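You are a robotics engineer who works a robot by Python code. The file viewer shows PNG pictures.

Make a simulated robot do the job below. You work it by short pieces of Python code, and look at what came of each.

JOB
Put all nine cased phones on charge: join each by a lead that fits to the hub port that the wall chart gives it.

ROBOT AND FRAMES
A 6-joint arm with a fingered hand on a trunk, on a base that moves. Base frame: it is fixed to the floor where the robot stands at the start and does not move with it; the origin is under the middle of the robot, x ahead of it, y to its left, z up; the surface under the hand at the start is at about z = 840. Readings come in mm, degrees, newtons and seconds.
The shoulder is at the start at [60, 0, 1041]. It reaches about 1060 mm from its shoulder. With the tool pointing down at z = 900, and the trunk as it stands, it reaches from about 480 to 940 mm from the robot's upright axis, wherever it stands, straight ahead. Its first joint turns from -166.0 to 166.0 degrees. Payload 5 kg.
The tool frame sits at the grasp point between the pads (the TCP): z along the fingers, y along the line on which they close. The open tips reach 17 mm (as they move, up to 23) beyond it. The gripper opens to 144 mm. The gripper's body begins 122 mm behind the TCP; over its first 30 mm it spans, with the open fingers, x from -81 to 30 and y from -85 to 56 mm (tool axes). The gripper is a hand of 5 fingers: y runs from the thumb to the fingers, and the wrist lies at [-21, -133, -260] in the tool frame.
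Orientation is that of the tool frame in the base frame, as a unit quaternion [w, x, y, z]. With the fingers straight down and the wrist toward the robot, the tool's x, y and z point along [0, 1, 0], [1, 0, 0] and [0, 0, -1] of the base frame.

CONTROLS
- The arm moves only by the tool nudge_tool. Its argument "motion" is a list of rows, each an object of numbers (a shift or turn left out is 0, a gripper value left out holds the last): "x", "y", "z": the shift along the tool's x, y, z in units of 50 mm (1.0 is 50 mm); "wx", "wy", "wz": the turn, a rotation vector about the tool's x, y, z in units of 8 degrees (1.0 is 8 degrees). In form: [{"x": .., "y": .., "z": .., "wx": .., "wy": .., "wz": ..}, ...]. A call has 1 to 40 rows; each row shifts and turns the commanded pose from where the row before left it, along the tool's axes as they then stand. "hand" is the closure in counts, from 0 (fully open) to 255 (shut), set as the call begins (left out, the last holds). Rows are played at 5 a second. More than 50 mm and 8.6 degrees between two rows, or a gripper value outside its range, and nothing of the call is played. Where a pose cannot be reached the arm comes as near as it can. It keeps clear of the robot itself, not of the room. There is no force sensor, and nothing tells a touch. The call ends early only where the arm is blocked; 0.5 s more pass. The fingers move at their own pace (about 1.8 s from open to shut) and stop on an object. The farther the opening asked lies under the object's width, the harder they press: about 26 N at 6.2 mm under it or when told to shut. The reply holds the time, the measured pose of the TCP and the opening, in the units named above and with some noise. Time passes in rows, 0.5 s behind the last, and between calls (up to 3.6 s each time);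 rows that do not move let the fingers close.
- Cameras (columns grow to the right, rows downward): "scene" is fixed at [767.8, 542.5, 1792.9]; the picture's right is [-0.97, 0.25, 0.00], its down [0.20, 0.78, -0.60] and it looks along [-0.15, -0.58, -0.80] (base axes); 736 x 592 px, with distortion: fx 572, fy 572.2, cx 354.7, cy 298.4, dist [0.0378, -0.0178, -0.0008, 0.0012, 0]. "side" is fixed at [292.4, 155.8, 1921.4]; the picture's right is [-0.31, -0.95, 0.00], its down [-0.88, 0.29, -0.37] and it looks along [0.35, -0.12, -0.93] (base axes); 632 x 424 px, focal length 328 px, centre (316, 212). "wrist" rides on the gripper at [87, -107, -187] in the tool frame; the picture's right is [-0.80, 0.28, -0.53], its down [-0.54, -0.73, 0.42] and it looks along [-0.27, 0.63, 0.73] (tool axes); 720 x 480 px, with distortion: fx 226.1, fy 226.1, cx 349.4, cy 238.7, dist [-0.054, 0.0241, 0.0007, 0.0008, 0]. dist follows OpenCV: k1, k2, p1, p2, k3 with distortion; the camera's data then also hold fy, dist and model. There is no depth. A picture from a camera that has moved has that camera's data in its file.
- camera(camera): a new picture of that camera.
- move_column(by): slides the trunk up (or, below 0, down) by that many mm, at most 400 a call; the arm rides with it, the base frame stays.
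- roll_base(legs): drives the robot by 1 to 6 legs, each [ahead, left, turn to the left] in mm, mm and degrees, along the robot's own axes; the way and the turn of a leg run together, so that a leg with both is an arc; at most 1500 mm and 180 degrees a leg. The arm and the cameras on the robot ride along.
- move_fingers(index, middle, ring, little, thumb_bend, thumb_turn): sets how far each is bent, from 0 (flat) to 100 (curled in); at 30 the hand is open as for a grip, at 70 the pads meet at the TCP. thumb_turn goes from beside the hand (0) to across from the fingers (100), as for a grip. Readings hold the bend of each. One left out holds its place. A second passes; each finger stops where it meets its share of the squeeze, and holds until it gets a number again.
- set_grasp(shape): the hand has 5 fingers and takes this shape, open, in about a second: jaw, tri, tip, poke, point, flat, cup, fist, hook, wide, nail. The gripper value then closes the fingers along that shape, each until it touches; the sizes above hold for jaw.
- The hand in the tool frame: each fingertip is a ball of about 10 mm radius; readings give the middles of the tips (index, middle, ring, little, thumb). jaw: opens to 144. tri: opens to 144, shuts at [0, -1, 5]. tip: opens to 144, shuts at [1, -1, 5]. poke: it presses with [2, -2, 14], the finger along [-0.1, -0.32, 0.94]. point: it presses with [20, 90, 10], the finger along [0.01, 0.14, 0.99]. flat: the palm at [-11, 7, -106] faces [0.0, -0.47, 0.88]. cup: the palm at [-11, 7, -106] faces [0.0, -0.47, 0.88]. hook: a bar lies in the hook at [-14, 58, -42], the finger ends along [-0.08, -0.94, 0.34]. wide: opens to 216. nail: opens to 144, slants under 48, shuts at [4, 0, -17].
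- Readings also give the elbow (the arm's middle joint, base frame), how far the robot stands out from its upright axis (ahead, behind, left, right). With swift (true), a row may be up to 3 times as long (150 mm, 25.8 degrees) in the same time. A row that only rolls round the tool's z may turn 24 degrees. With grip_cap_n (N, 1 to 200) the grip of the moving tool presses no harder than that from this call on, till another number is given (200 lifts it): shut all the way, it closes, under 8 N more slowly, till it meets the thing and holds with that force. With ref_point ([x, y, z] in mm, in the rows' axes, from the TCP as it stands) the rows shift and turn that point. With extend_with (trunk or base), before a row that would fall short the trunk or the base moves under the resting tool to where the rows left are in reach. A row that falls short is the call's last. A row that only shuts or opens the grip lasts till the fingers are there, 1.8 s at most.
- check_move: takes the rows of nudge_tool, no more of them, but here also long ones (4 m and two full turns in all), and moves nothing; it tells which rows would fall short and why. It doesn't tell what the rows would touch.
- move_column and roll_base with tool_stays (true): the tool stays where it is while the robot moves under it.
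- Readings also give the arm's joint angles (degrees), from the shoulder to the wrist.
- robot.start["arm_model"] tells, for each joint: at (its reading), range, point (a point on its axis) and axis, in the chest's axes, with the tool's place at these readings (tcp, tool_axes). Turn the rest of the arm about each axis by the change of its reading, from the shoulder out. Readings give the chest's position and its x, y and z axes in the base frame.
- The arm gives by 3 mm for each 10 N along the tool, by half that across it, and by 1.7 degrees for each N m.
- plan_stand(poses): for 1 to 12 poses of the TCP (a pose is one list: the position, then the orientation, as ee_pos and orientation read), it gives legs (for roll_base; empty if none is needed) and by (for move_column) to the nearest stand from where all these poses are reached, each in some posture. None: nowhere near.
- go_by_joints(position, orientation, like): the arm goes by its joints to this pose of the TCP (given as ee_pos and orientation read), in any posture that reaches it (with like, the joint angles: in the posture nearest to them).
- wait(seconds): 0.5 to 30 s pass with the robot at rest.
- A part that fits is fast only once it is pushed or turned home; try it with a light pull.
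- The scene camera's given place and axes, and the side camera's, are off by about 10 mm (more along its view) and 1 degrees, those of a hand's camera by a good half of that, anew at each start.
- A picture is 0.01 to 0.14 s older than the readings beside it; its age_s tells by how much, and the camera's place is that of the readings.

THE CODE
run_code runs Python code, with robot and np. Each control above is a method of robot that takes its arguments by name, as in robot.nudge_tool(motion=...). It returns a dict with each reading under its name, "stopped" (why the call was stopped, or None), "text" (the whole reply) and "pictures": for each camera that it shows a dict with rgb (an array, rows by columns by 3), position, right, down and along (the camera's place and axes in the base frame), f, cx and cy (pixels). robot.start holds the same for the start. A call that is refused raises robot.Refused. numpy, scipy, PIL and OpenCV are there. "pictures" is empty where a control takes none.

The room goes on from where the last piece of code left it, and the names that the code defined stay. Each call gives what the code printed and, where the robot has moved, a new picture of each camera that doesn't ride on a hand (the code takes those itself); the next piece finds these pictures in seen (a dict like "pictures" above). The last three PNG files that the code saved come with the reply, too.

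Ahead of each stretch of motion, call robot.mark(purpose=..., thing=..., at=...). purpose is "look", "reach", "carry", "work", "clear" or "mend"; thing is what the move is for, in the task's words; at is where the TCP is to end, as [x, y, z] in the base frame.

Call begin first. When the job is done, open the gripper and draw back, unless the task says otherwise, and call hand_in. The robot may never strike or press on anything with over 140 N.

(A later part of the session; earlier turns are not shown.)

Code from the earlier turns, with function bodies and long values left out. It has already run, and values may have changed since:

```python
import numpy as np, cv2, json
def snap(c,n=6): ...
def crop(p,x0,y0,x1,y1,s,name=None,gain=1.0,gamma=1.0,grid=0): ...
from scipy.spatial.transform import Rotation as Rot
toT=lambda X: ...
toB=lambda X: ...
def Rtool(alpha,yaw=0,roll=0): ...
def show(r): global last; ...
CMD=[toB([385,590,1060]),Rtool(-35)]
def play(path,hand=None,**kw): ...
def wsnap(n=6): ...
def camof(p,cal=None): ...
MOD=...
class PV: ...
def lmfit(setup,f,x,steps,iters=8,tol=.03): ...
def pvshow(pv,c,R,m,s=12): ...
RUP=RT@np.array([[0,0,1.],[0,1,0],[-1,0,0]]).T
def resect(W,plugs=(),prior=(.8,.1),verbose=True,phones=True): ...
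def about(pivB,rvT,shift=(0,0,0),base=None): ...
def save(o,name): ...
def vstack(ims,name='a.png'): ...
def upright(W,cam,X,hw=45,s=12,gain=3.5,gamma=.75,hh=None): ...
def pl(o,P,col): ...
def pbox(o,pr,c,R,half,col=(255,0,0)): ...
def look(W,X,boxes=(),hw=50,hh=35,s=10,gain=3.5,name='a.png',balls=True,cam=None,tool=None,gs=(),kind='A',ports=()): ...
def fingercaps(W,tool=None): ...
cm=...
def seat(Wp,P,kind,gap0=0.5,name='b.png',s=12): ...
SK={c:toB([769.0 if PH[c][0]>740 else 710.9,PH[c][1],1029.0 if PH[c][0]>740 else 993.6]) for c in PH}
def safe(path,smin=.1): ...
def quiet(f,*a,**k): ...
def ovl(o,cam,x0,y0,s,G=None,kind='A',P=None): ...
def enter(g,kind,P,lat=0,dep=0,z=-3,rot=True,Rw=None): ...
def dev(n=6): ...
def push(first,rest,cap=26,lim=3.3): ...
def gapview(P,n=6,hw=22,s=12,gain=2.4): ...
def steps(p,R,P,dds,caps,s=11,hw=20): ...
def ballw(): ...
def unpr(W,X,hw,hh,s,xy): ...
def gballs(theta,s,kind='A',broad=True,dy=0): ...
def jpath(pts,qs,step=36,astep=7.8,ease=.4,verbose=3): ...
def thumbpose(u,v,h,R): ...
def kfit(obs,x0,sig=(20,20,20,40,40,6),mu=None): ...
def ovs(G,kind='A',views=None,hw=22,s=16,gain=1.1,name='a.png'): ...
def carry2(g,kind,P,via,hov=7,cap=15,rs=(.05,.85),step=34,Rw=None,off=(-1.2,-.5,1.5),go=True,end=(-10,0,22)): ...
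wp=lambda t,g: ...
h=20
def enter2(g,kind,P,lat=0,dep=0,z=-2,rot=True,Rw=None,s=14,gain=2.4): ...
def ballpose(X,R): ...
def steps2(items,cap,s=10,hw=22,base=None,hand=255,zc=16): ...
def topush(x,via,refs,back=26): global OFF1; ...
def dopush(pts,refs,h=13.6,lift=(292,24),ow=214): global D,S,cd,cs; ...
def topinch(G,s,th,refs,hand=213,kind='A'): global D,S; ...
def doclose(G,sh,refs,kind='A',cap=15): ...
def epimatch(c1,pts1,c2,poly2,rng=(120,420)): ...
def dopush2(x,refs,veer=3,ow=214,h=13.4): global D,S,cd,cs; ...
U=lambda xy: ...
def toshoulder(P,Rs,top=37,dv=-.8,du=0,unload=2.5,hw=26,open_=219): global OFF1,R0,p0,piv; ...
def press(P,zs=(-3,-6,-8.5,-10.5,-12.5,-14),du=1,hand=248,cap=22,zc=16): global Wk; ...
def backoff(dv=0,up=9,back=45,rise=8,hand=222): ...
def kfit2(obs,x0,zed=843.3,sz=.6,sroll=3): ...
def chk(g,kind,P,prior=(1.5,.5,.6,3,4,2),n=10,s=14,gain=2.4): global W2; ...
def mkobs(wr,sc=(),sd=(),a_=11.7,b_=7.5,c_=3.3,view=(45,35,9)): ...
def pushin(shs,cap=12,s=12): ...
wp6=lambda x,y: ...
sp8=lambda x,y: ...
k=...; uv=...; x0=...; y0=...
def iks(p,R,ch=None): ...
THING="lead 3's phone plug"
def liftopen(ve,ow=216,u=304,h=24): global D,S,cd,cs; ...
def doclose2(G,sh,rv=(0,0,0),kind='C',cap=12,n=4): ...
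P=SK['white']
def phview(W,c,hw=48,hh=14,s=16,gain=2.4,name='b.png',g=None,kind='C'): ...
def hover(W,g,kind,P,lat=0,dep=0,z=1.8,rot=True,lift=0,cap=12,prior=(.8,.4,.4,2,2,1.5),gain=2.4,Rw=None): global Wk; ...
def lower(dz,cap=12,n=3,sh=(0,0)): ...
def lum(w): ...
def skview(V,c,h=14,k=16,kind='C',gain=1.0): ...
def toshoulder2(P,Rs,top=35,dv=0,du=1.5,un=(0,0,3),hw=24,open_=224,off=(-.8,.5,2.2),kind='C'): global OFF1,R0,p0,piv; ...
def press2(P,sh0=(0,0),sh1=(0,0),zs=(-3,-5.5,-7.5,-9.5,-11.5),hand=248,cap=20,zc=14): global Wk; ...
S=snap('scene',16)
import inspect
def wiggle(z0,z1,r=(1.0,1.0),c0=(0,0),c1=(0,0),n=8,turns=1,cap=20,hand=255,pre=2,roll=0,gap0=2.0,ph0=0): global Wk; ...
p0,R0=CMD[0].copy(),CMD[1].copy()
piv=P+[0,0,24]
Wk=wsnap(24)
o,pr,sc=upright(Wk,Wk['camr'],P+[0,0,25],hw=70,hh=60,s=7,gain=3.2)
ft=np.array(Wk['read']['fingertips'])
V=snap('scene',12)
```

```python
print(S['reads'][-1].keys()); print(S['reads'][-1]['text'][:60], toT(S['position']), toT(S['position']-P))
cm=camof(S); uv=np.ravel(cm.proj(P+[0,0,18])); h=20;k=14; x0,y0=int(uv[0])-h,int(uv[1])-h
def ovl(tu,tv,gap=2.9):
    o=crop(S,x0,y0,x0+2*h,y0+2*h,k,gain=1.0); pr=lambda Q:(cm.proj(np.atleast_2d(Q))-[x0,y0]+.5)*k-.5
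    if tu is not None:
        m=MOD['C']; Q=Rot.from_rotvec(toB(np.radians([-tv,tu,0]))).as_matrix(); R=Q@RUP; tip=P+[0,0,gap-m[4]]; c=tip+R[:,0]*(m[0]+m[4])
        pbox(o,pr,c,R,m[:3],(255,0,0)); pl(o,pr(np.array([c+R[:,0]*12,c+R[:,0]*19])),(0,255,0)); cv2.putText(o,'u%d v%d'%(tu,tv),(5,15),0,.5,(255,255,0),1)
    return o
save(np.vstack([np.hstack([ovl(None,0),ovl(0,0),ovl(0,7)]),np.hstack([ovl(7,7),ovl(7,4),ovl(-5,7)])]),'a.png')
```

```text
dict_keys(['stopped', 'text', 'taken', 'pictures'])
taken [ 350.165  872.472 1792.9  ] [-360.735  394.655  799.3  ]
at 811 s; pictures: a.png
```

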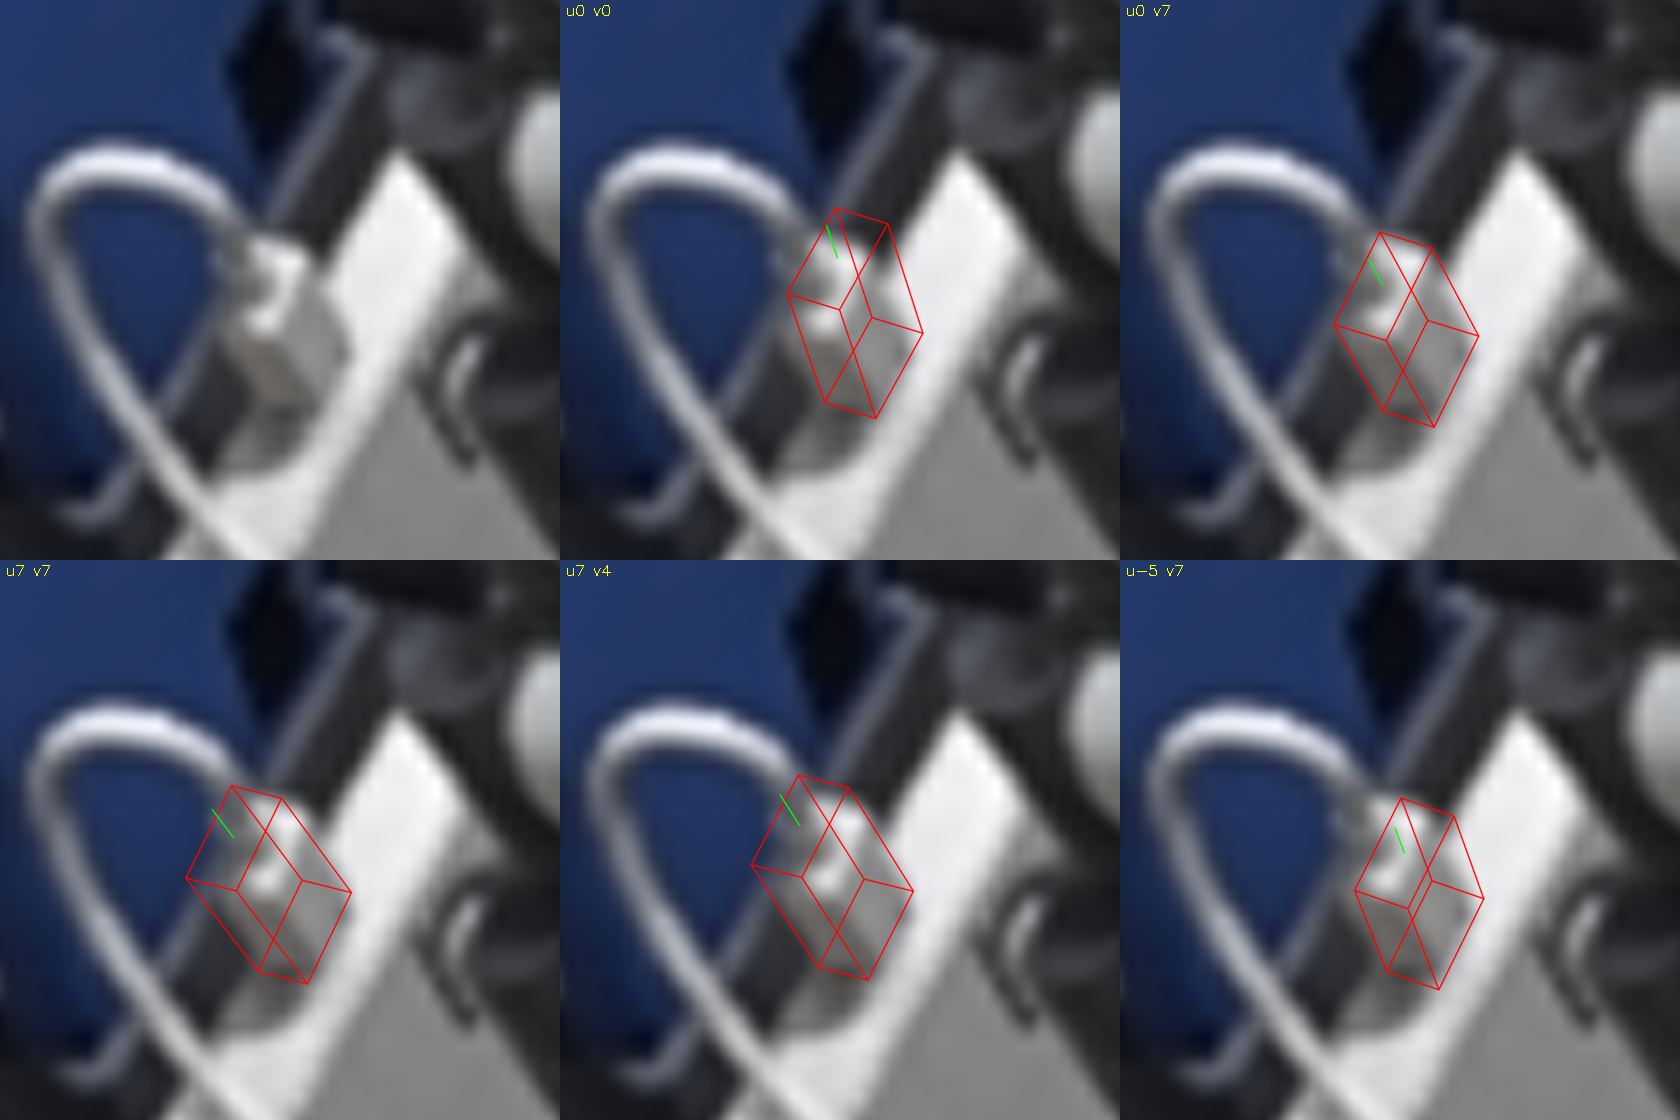

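```python
cols=['red','blue','green','black','white','pink','orange','yellow','purple']
def rect(V,c,hw=(7,11),s=14):
    cm=camof(V); ii,jj=np.meshgrid((np.arange(2*hw[1]*s)+.5)/s-hw[1],(np.arange(2*hw[0]*s)+.5)/s-hw[0])
    Q=SK[c]+(-jj[...,None]*toB([1,0,0])-ii[...,None]*toB([0,1,0]))
    uv=cm.proj(Q.reshape(-1,3)).reshape(*ii.shape,2).astype(np.float32)
    o=cv2.remap(V['f32'],uv[...,0],uv[...,1],cv2.INTER_CUBIC); return o,ii,jj
for nm in ['S0','S13','S49']:
    V=globals()[nm]; ims=[]
    for c in cols:
        o,ii,jj=rect(V,c); g=o.max(2); ring=(np.abs(jj)<4.5)&(np.abs(ii)>8); bg=np.median(g[ring]); m=(np.abs(jj)<4)&(np.abs(ii)<7.5)
        d=np.clip(1-g/bg,-.1,1)*m; A=d.sum()/14**2; dd=np.clip(d-.1,0,1); mu=(dd*ii).sum()/dd.sum(); sv=np.sqrt((dd*(ii-mu)**2).sum()/dd.sum())
        print(nm,c,'area %.1f'%A,'len %.1f'%(sv*np.sqrt(12)),'min %.2f'%(g[m].min()/bg)); ims.append(np.clip(o,0,255).astype(np.uint8))
    if nm=='S13': save(np.vstack([np.hstack(ims[i:i+3]) for i in (0,3,6)]),'a.png')
```

```text
S0 red area 25.7 len 9.2 min 0.29
S0 blue area 23.4 len 9.2 min 0.38
S0 green area 22.3 len 8.8 min 0.29
S0 black area -8.9 len 3.9 min 0.86
S0 white area 29.2 len 9.7 min 0.18
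S0 pink area 27.9 len 9.3 min 0.32
S0 orange area 26.1 len 9.2 min 0.37
S0 yellow area 24.8 len 5.7 min 0.15
S0 purple area 24.4 len 7.2 min 0.33
S13 red area 25.6 len 9.2 min 0.29
S13 blue area 23.3 len 9.2 min 0.38
S13 green area 22.1 len 8.8 min 0.29
S13 black area -9.2 len 1.8 min 0.85
S13 white area 29.1 len 9.7 min 0.18
S13 pink area 27.9 len 9.3 min 0.32
S13 orange area 26.0 len 9.2 min 0.37
S13 yellow area 24.8 len 5.6 min 0.15
S13 purple area 24.9 len 7.1 min 0.33
S49 red area 25.8 len 9.3 min 0.29
S49 blue area 23.2 len 9.2 min 0.39
S49 green area 22.3 len 8.8 min 0.29
S49 black area -9.2 len 1.6 min 0.86
S49 white area 29.0 len 9.7 min 0.18
S49 pink area 27.7 len 9.3 min 0.32
S49 orange area 25.9 len 9.1 min 0.37
S49 yellow area 24.6 len 5.6 min 0.15
S49 purple area 24.7 len 7.1 min 0.33
at 811 s; pictures: a.png
```

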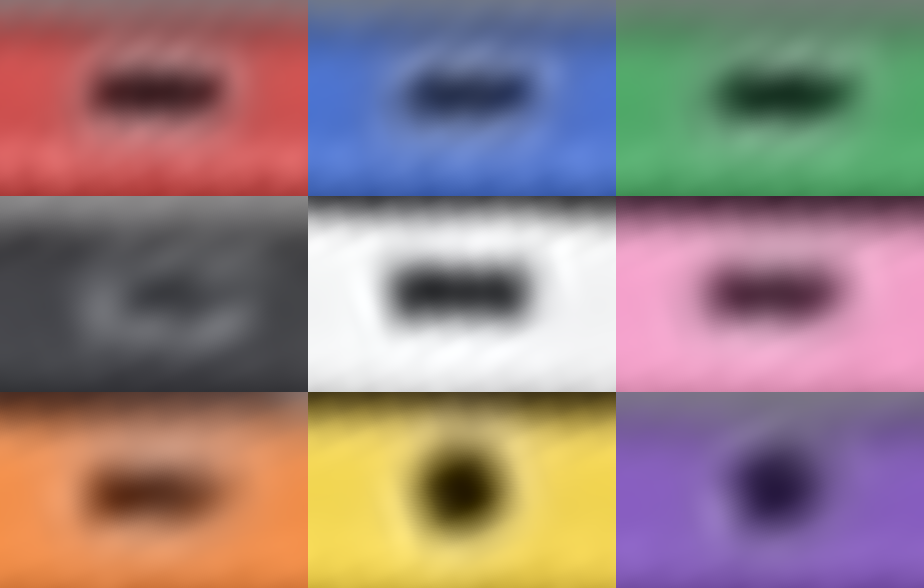

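```python
toshoulder2(P,Rtool(54,0,8),top=35,dv=-.9,du=1.3,un=(0,2.3,3.3),off=(-.7,.7,2.1))
save(seat(Wk,P,'C',gap0=2.3),'a.png')
```

```text
rows 6 jstep 1 smin 0.24 [ 23.  32. 103. -52. -43.  -8.] [ 23.  34. 103. -51. -43.  -6.] cam z 1043
t 812.2 T [ 709.064  478.04  1030.4  ] alpha 54.0 y [0.    0.991 0.137] w 16.8 stop None q [22.8, 32.0, 0.0, 103.3, -52.8, -42.8, -5.9] chest [50.5, 201.7, 1168.7]
   n 6 cmd [ 709.487  476.724 1030.074] meas-cmd [-0.423  1.316  0.326] rot [-0.121  0.254  0.01 ] tips [0.6, 18.6, 6.6] [-0.3, -19.7, 4.1]
resect n 5 6 cost 31/131 d [ 0.414 -0.784 -0.156  0.012 -0.102  0.074] tool [ 708.954  477.583 1032.298] -cmd [-0.533  0.859  2.224] rot [-0.128  0.263 -0.017]
balls [ 3.038 18.787 36.899] [  1.519 -19.453  33.837]
gap 3.65 [ 0.046 -0.082  1.345  0.534  0.265] cost 1.95
at 812 s; pictures: scene, side, b.png, a.png
```

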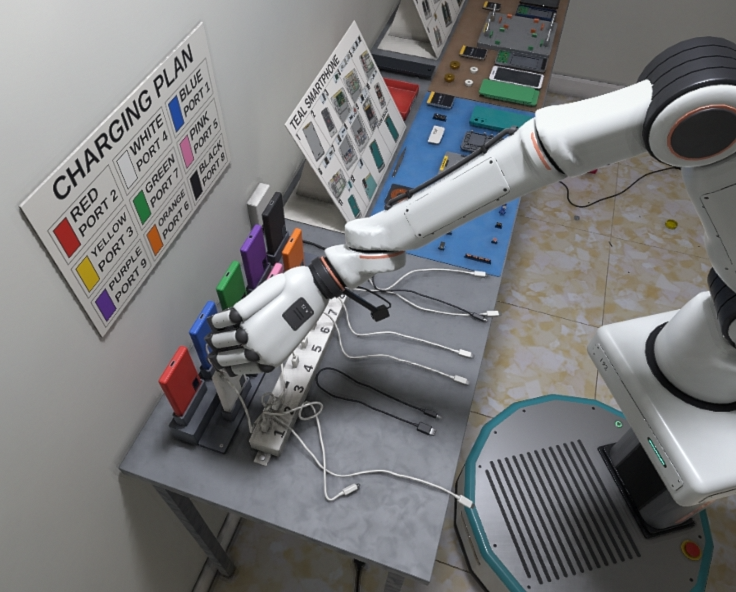

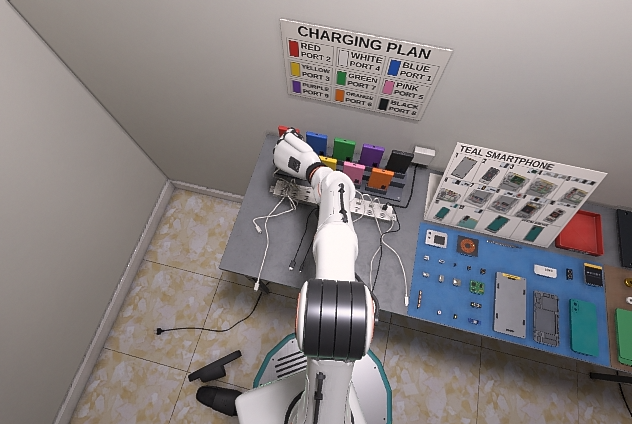

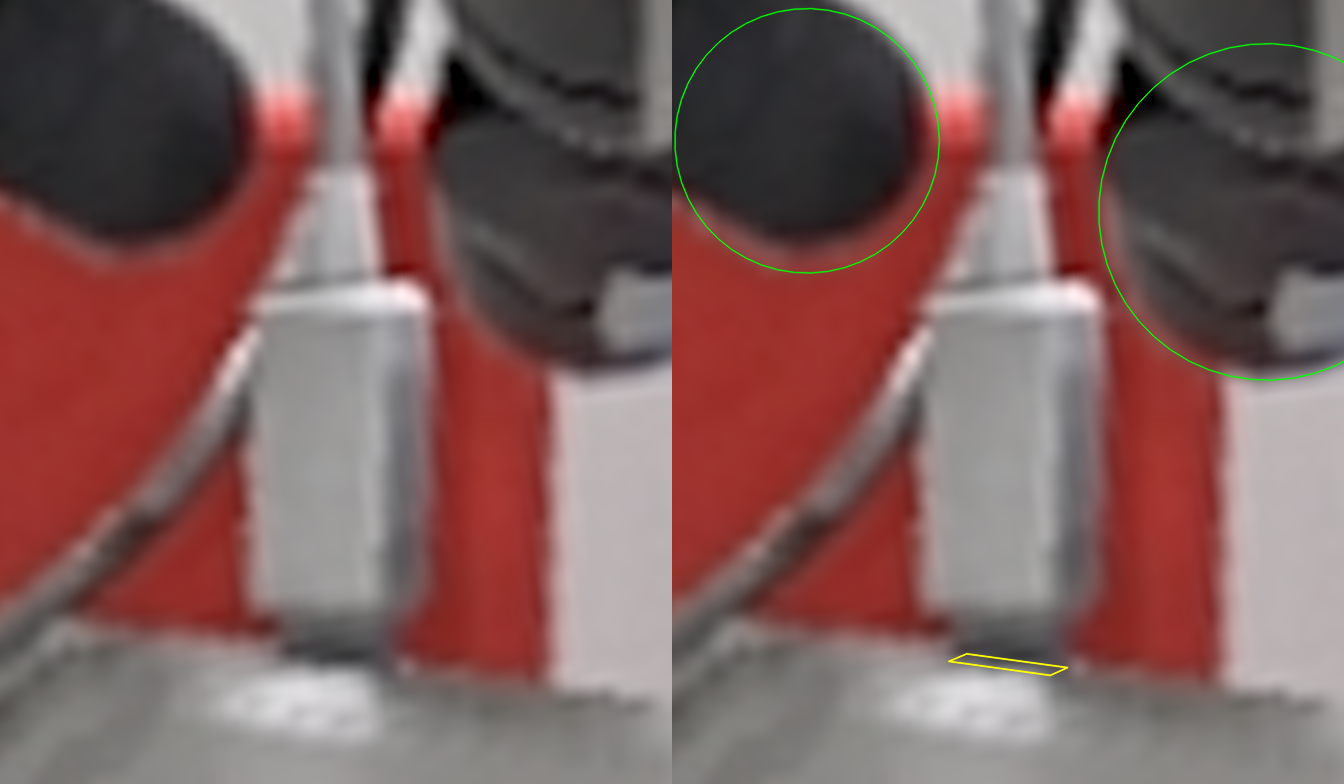

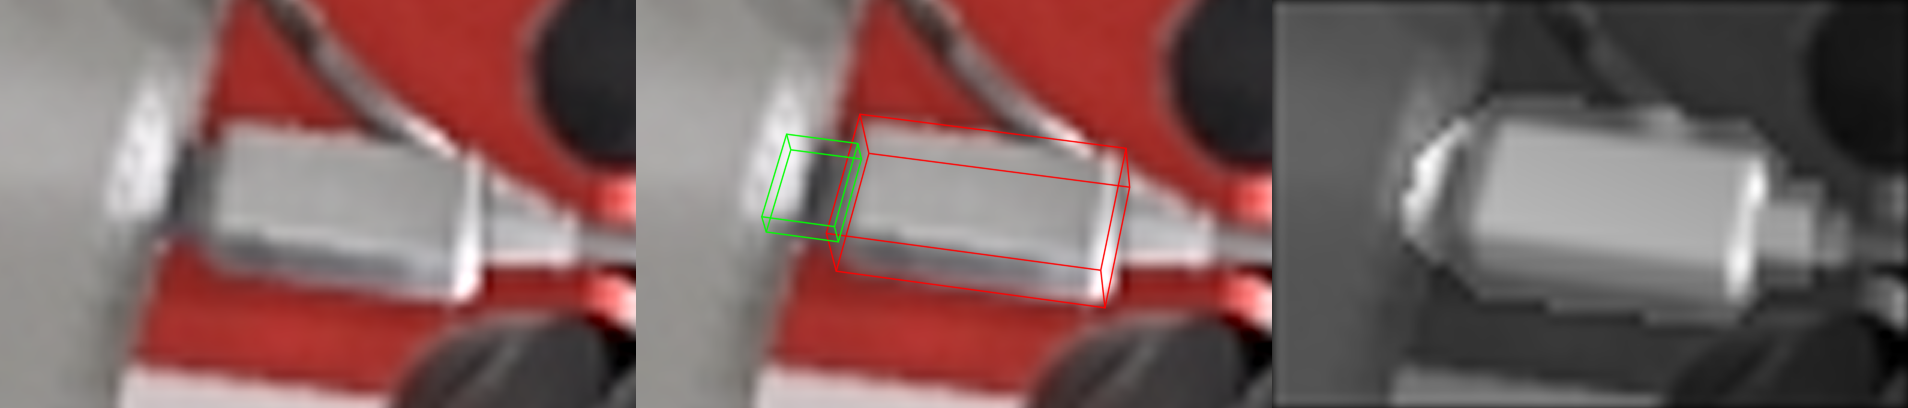

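```python
def steps3(items,cap,s=10,hw=20,hand=251,zc=20,hh=24,pre=None):
    ims=[]
    for i,(sh,rv) in enumerate(items):
        pp=about(piv,rv,sh,(p0,R0)); path=([] if (i or pre is None) else pre)+[pp]
        quiet(play,path,hand=hand,grip_cap_n=cap)
        w=wsnap(8); quiet(resect,w); im=upright(w,w['camr'],P+[0,0,zc],hw=hw,hh=hh,s=s,gain=2.6)[0]; cv2.putText(im,str(sh),(5,15),0,.5,(255,255,0),1)
        cv2.line(im,(hw*s,0),(hw*s,12),(0,255,0),1); cv2.line(im,(hw*s,2*hh*s-12),(hw*s,2*hh*s),(0,255,0),1); ims.append(im)
        ft=np.array(w['read']['fingertips'])
        print(sh,rv,'t',last['t'],'z %.1f'%w['tool'][0][2],'lag',toT(w['tool'][0]-CMD[0]).round(1),'w',last['gripper_width'],ft[0],ft[4],'mid',ft[1][2],'balls',toT(w['tool'][0]+w['tool'][1]@ft[0]-P).round(1),toT(w['tool'][0]+w['tool'][1]@ft[4]-P).round(1))
    global Wk; Wk=w
    while len(ims)%3: ims.append(ims[0]*0)
    save(np.vstack([np.hstack(ims[i:i+3]) for i in range(0,len(ims),3)]),'a.png')
piv=P+[0,0,33]
robot.mark(purpose='work',thing=THING,at=list(p0+[0,0,-6]))
up=about(piv,(-1,0,0),(-.5,0,1.2),(p0,R0))
steps3([((-.5,0,-1.5),(-1,0,0)),((-.3,0,-4.0),(0,0,0))],cap=40,pre=[up]*3,s=12)
```

```text
(-0.5, 0, -1.5) (-1, 0, 0) t 813.5 z 1033.8 lag [0.2 1.3 5.3] w 0.0 [1.5 9.2 6.5] [ 0.9 -9.9  5.1] mid -71.9 balls [ 2.7 10.  36.4] [ 1.9 -9.1 35.3]
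(-0.3, 0, -4.0) (0, 0, 0) t 814.3 z 1028.8 lag [-1.4  0.8  2.7] w 0.0 [4.7 5.1 4.8] [-2.7 -3.4  2.6] mid -82.0 balls [-2.   5.7 29.3] [ 0.6 -3.7 35.3]
at 814 s; pictures: scene, side, a.png
```

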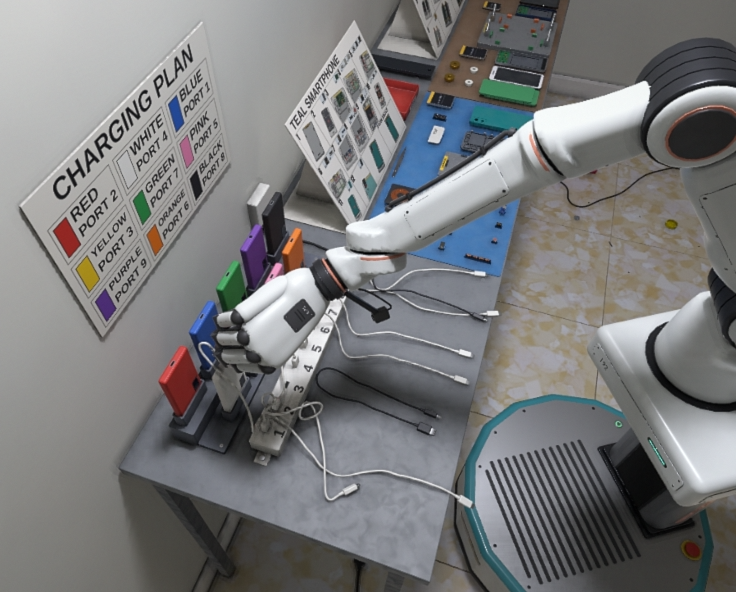

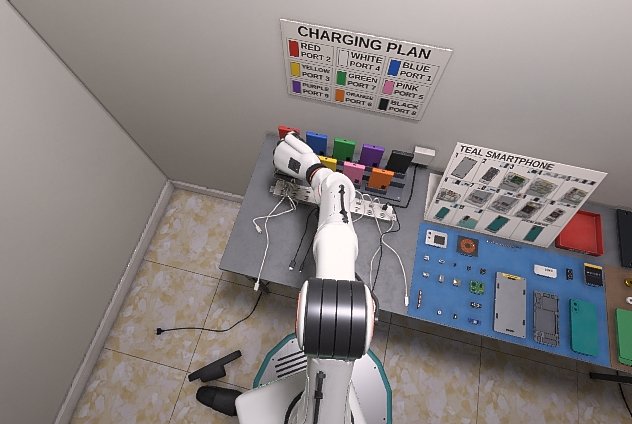

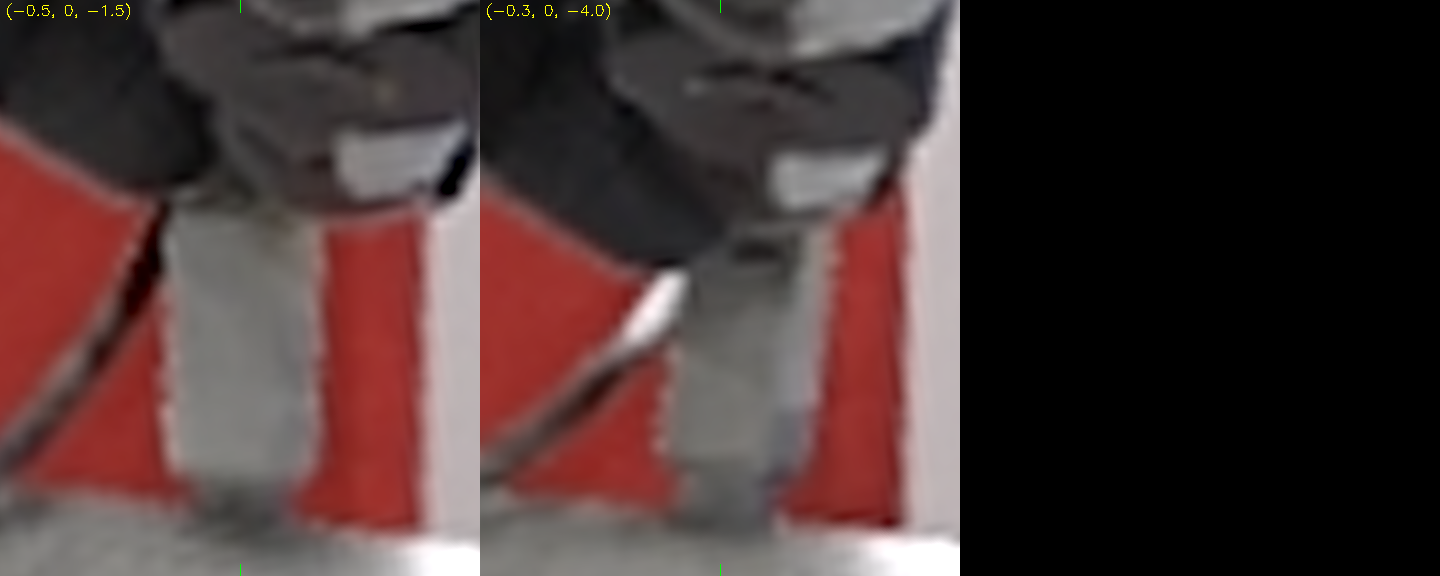

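```python
Wk=wsnap(20); resect(Wk)
look(Wk,P+[0,0,20],hw=28,hh=32,s=12,gain=2.8,tool=Wk['tool'],cam=Wk['camr'],ports=[P],name='a.png',kind='C')
V=snap('scene',12); save(crop(V,185,325,255,415,11,gain=1.2),'b.png')
D2=snap('side',12); save(crop(D2,265,115,335,185,12,gain=1.2),'c.png')
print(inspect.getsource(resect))
```

```text
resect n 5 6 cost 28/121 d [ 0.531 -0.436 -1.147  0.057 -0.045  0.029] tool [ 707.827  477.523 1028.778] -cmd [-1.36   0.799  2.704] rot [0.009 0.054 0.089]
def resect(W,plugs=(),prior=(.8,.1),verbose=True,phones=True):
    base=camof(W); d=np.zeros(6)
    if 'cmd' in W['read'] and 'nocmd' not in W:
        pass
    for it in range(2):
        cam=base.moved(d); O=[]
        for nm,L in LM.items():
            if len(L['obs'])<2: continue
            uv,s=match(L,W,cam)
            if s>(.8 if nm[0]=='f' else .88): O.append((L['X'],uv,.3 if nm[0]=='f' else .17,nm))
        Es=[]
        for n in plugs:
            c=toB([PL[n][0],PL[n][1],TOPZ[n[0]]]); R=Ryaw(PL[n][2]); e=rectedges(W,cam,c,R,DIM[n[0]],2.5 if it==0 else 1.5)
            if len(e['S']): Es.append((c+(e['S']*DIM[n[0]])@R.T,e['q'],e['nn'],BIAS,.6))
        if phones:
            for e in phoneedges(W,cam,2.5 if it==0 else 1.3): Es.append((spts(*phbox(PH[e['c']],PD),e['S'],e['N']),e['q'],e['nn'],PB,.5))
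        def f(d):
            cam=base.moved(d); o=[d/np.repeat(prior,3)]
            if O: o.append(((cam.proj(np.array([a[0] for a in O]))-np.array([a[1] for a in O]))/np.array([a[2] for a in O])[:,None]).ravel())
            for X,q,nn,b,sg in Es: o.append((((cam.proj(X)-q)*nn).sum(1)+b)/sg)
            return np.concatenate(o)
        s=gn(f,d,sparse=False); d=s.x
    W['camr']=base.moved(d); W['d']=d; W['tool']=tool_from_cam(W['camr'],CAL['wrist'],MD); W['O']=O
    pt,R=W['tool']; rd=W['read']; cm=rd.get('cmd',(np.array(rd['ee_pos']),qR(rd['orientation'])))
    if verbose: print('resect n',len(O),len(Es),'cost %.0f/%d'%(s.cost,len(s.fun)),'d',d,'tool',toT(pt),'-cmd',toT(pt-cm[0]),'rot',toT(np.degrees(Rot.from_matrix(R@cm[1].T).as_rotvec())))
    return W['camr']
at 814 s; pictures: a.png, b.png, c.png
```

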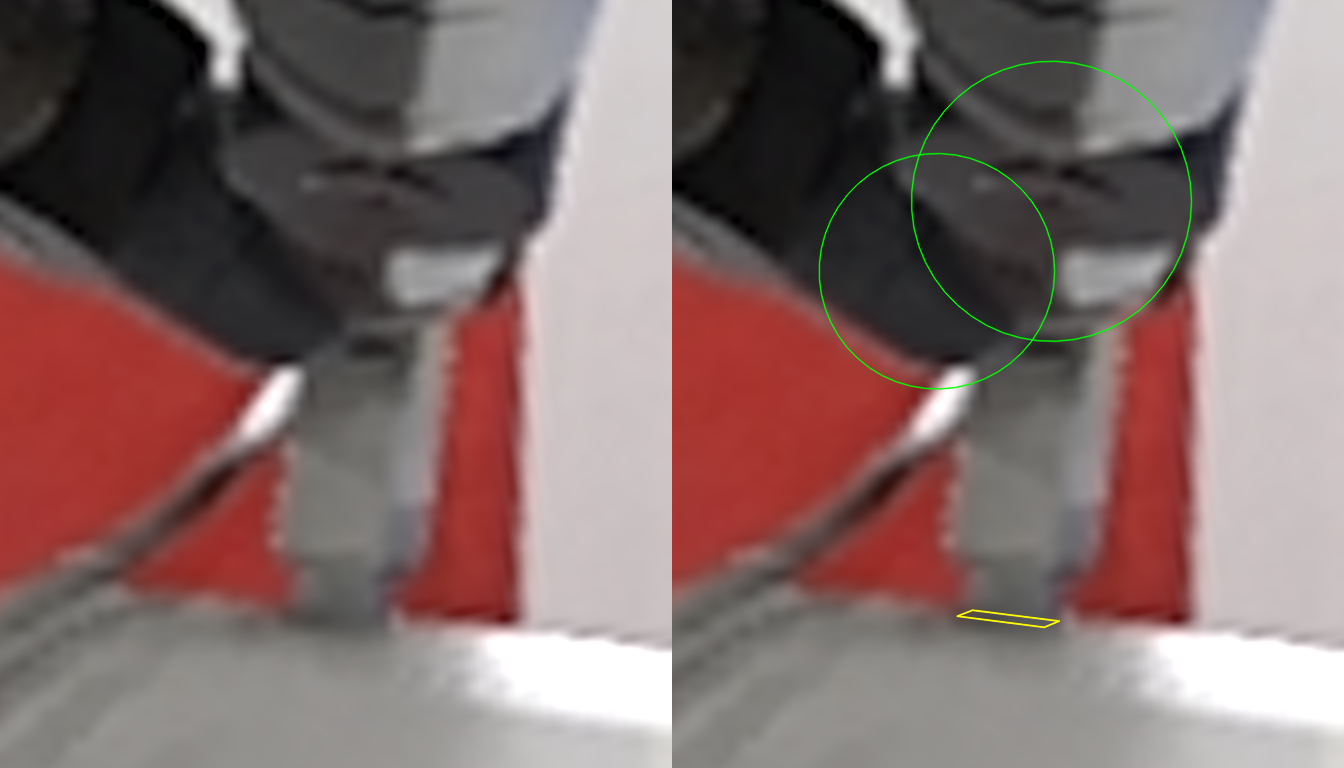

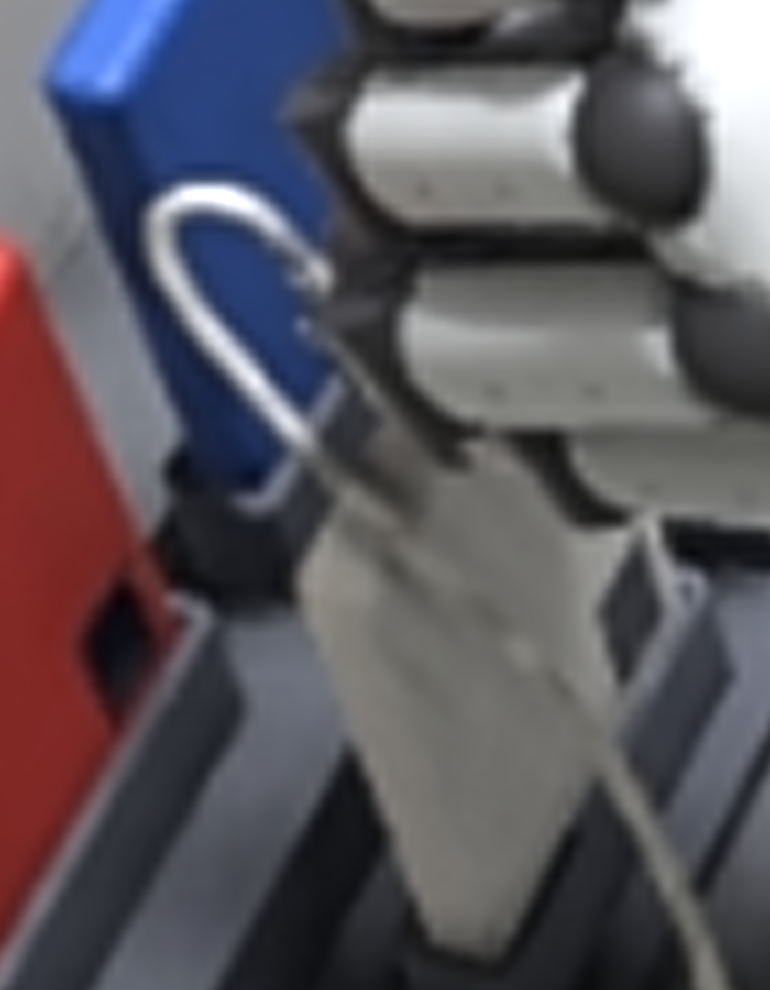

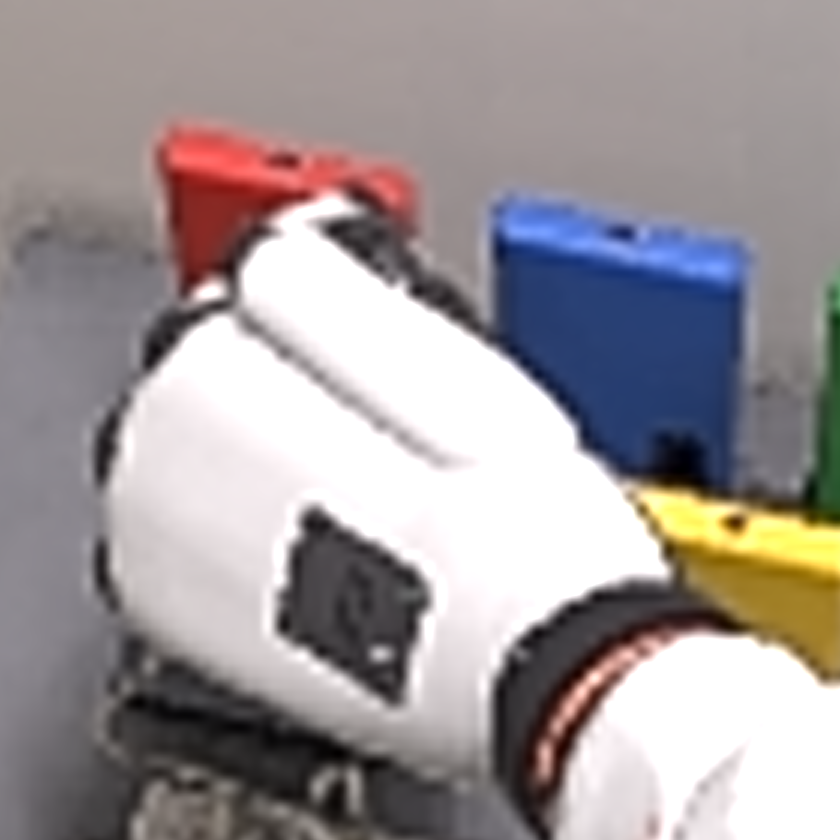

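```python
a=(CMD[0]+toB([-1.5,0,.8]),CMD[1])
robot.mark(purpose='mend',thing=THING,at=list(a[0]))
play(safe([a,a,a]),hand=218)
Wk=wsnap(16); resect(Wk)
look(Wk,P+[0,0,20],hw=28,hh=32,s=12,gain=2.8,tool=Wk['tool'],cam=Wk['camr'],ports=[P],name='a.png',kind='C')
V=snap('scene',12); save(crop(V,185,325,255,415,11,gain=1.2),'b.png')
ft=np.array(Wk['read']['fingertips']); print('balls',toT(Wk['tool'][0]+Wk['tool'][1]@ft[0]-P),toT(Wk['tool'][0]+Wk['tool'][1]@ft[4]-P))
```

```text
rows 3 jstep 1 smin 0.25 [ 23.  33. 104. -51. -43.  -7.] [ 23.  33. 104. -51. -43.  -7.] cam z 1051
t 815.5 T [ 707.483  476.065 1029.3  ] alpha 54.2 y [0.001 0.99  0.138] w 20.6 stop None q [22.9, 32.1, 0.0, 103.9, -51.7, -43.3, -6.9] chest [50.5, 201.7, 1168.7]
   n 3 cmd [ 707.687  476.724 1026.874] meas-cmd [-0.204 -0.659  2.426] rot [-0.074  0.107 -0.014] tips [1.4, 20.0, 5.1] [-0.4, -21.7, 3.9]
resect n 5 6 cost 30/129 d [ 1.124 -1.371  0.167  0.114 -0.093  0.093] tool [ 706.703  476.984 1029.24 ] -cmd [-0.983  0.259  2.366] rot [-0.082  0.08  -0.007]
balls [-0.893 19.545 34.3  ] [ -0.816 -22.055  30.696]
at 815 s; pictures: scene, side, a.png, b.png
```

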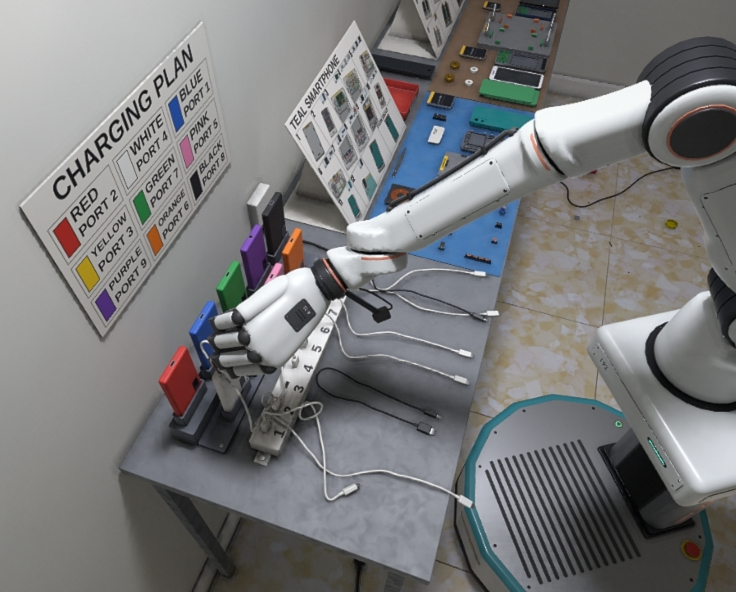

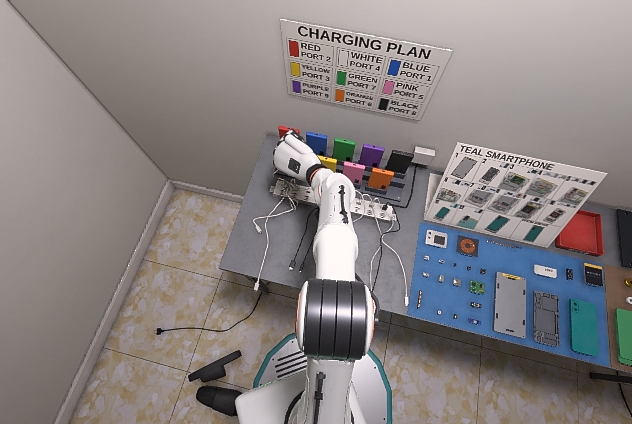

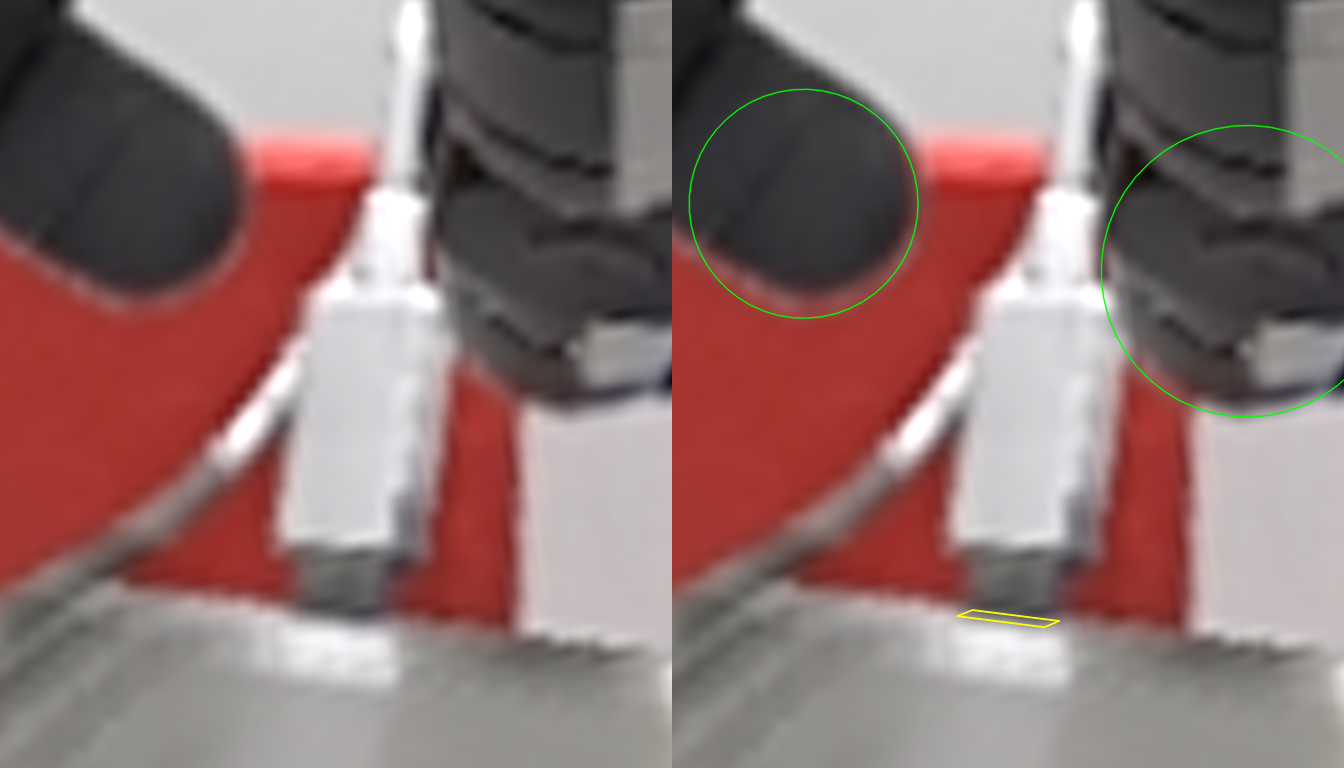

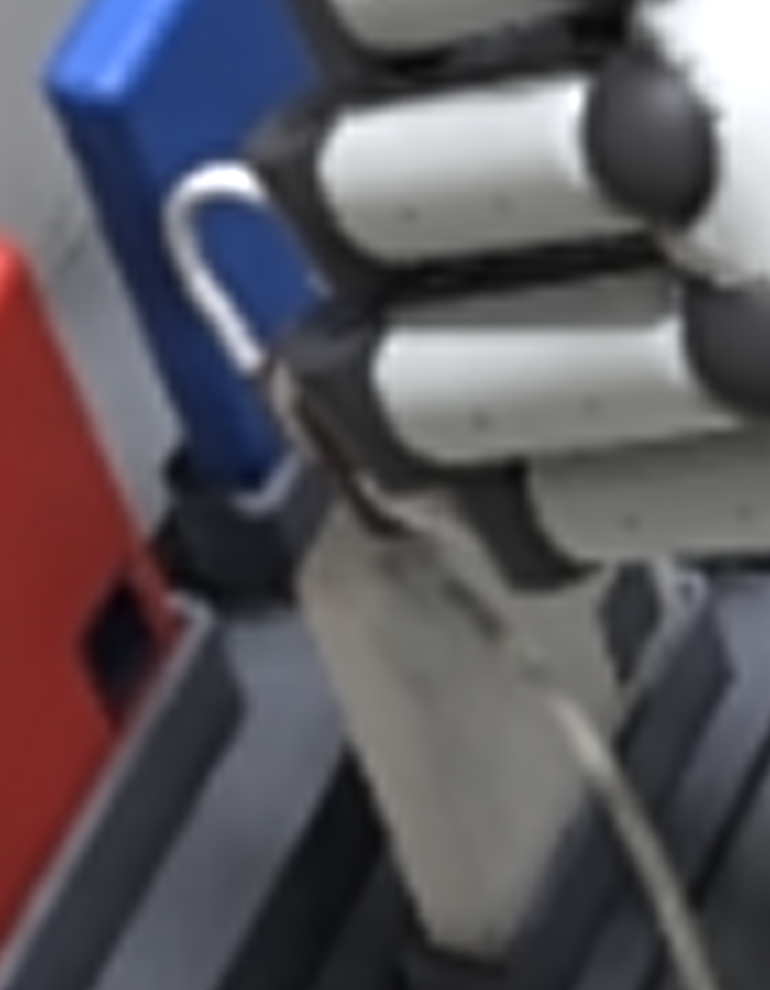

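```python
cs=camof(V)
pw=[np.ravel(unpr(Wk,P+[0,0,20],28,32,12,xy)) for xy in [(290,370),(230,455),(160,520),(80,570),(10,610)]]
sp=lambda X,Y:(185+X/11-.5,325+Y/11-.5)
poly=[sp(*a) for a in [(220,180),(175,215),(200,290),(255,375),(330,460),(430,560),(520,650),(570,720),(640,830),(700,970)]]
epimatch(Wk['camr'],pw,cs,poly,rng=(180,330))
print(toT(P))
o,pr,sc=upright(Wk,Wk['camr'],P+[0,0,35],hw=70,hh=60,s=7,gain=2.6); save(o,'c.png')
```

```text
[341.127 280.789] [ 728.  492. 1012.] err 0.1 span 2
[335.041 275.194] [ 721.  495. 1005.] err 0.2 span 2
[330.67  269.041] [ 714.  497. 1000.] err 0.0 span 2
[327.614 262.304] [706. 500. 996.] err 0.1 span 2
[325.258 256.501] [699. 503. 994.] err 0.1 span 2
[710.9   477.817 993.6  ]
at 815 s; pictures: c.png
```

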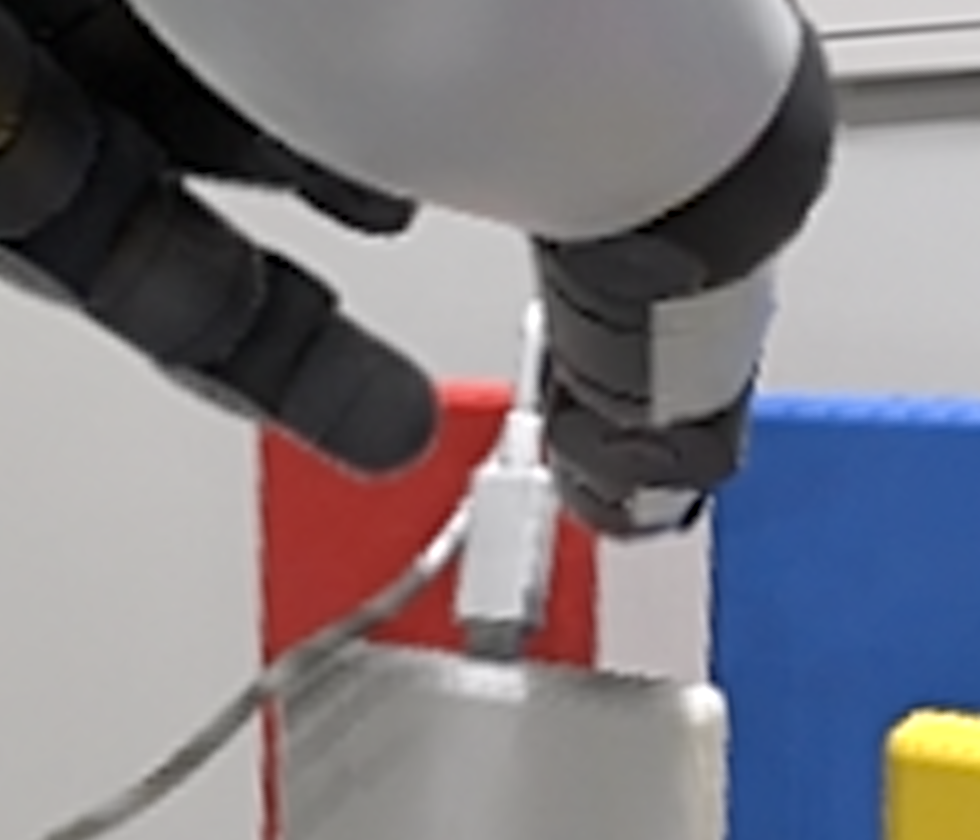

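```python
def leanfit(W,P,kind,x0=(0,0,3,0,0),prior=(.5,.5,3,8,8),s=12,tip0=(1.0,.4),caps=True):
    """x: tip du,dv, gap, lean to +u, lean to +v"""
    m=MOD[kind]
    def G(x):
        R=Rot.from_rotvec(toB(np.radians([-x[4],x[3],0]))).as_matrix()@RUP
        return P+toB([tip0[0]+x[0],tip0[1]+x[1],x[2]-m[4]])+R[:,0]*(m[0]+m[4]),R
    x0=np.array(x0,float)
    pv=PV(W,W['camr'],*G(x0),m,caps=fingercaps(W) if caps else (),zclip=P[2])
    x,sd,cost=lmfit(lambda x:pv.setup(*G(x),m),lambda x:np.r_[pv.res(*G(x),m),np.tile((x-x0)/np.array(prior)*.7,50)],x0,[.2,.2,.2,1,1],10)
    pv.setup(*G(x),m); print('tip %.2f %.2f gap %.2f lean u %.1f v %.1f cost %.2f'%(tip0[0]+x[0],tip0[1]+x[1],x[2],x[3],x[4],cost))
    return G(x),pvshow(pv,*G(x),m,s)
ims=[]
for l0 in [(8,-2),(13,0),(18,3)]:
    G,im=leanfit(Wk,P,'C',x0=(0,0,4.6,*l0)); ims.append(im); print(toT(G[0]-P))
vstack(ims,'a.png')
```

```text
tip 0.89 0.30 gap 5.27 lean u 11.3 v -2.4 cost 2.32
[ 4.483 -0.479 16.797]
tip 0.73 0.14 gap 5.19 lean u 15.7 v 0.0 cost 2.25
[ 5.717  0.143 16.405]
tip 0.79 0.23 gap 5.19 lean u 18.4 v 1.3 cost 2.25
[ 6.586  0.631 16.145]
at 815 s; pictures: a.png
```

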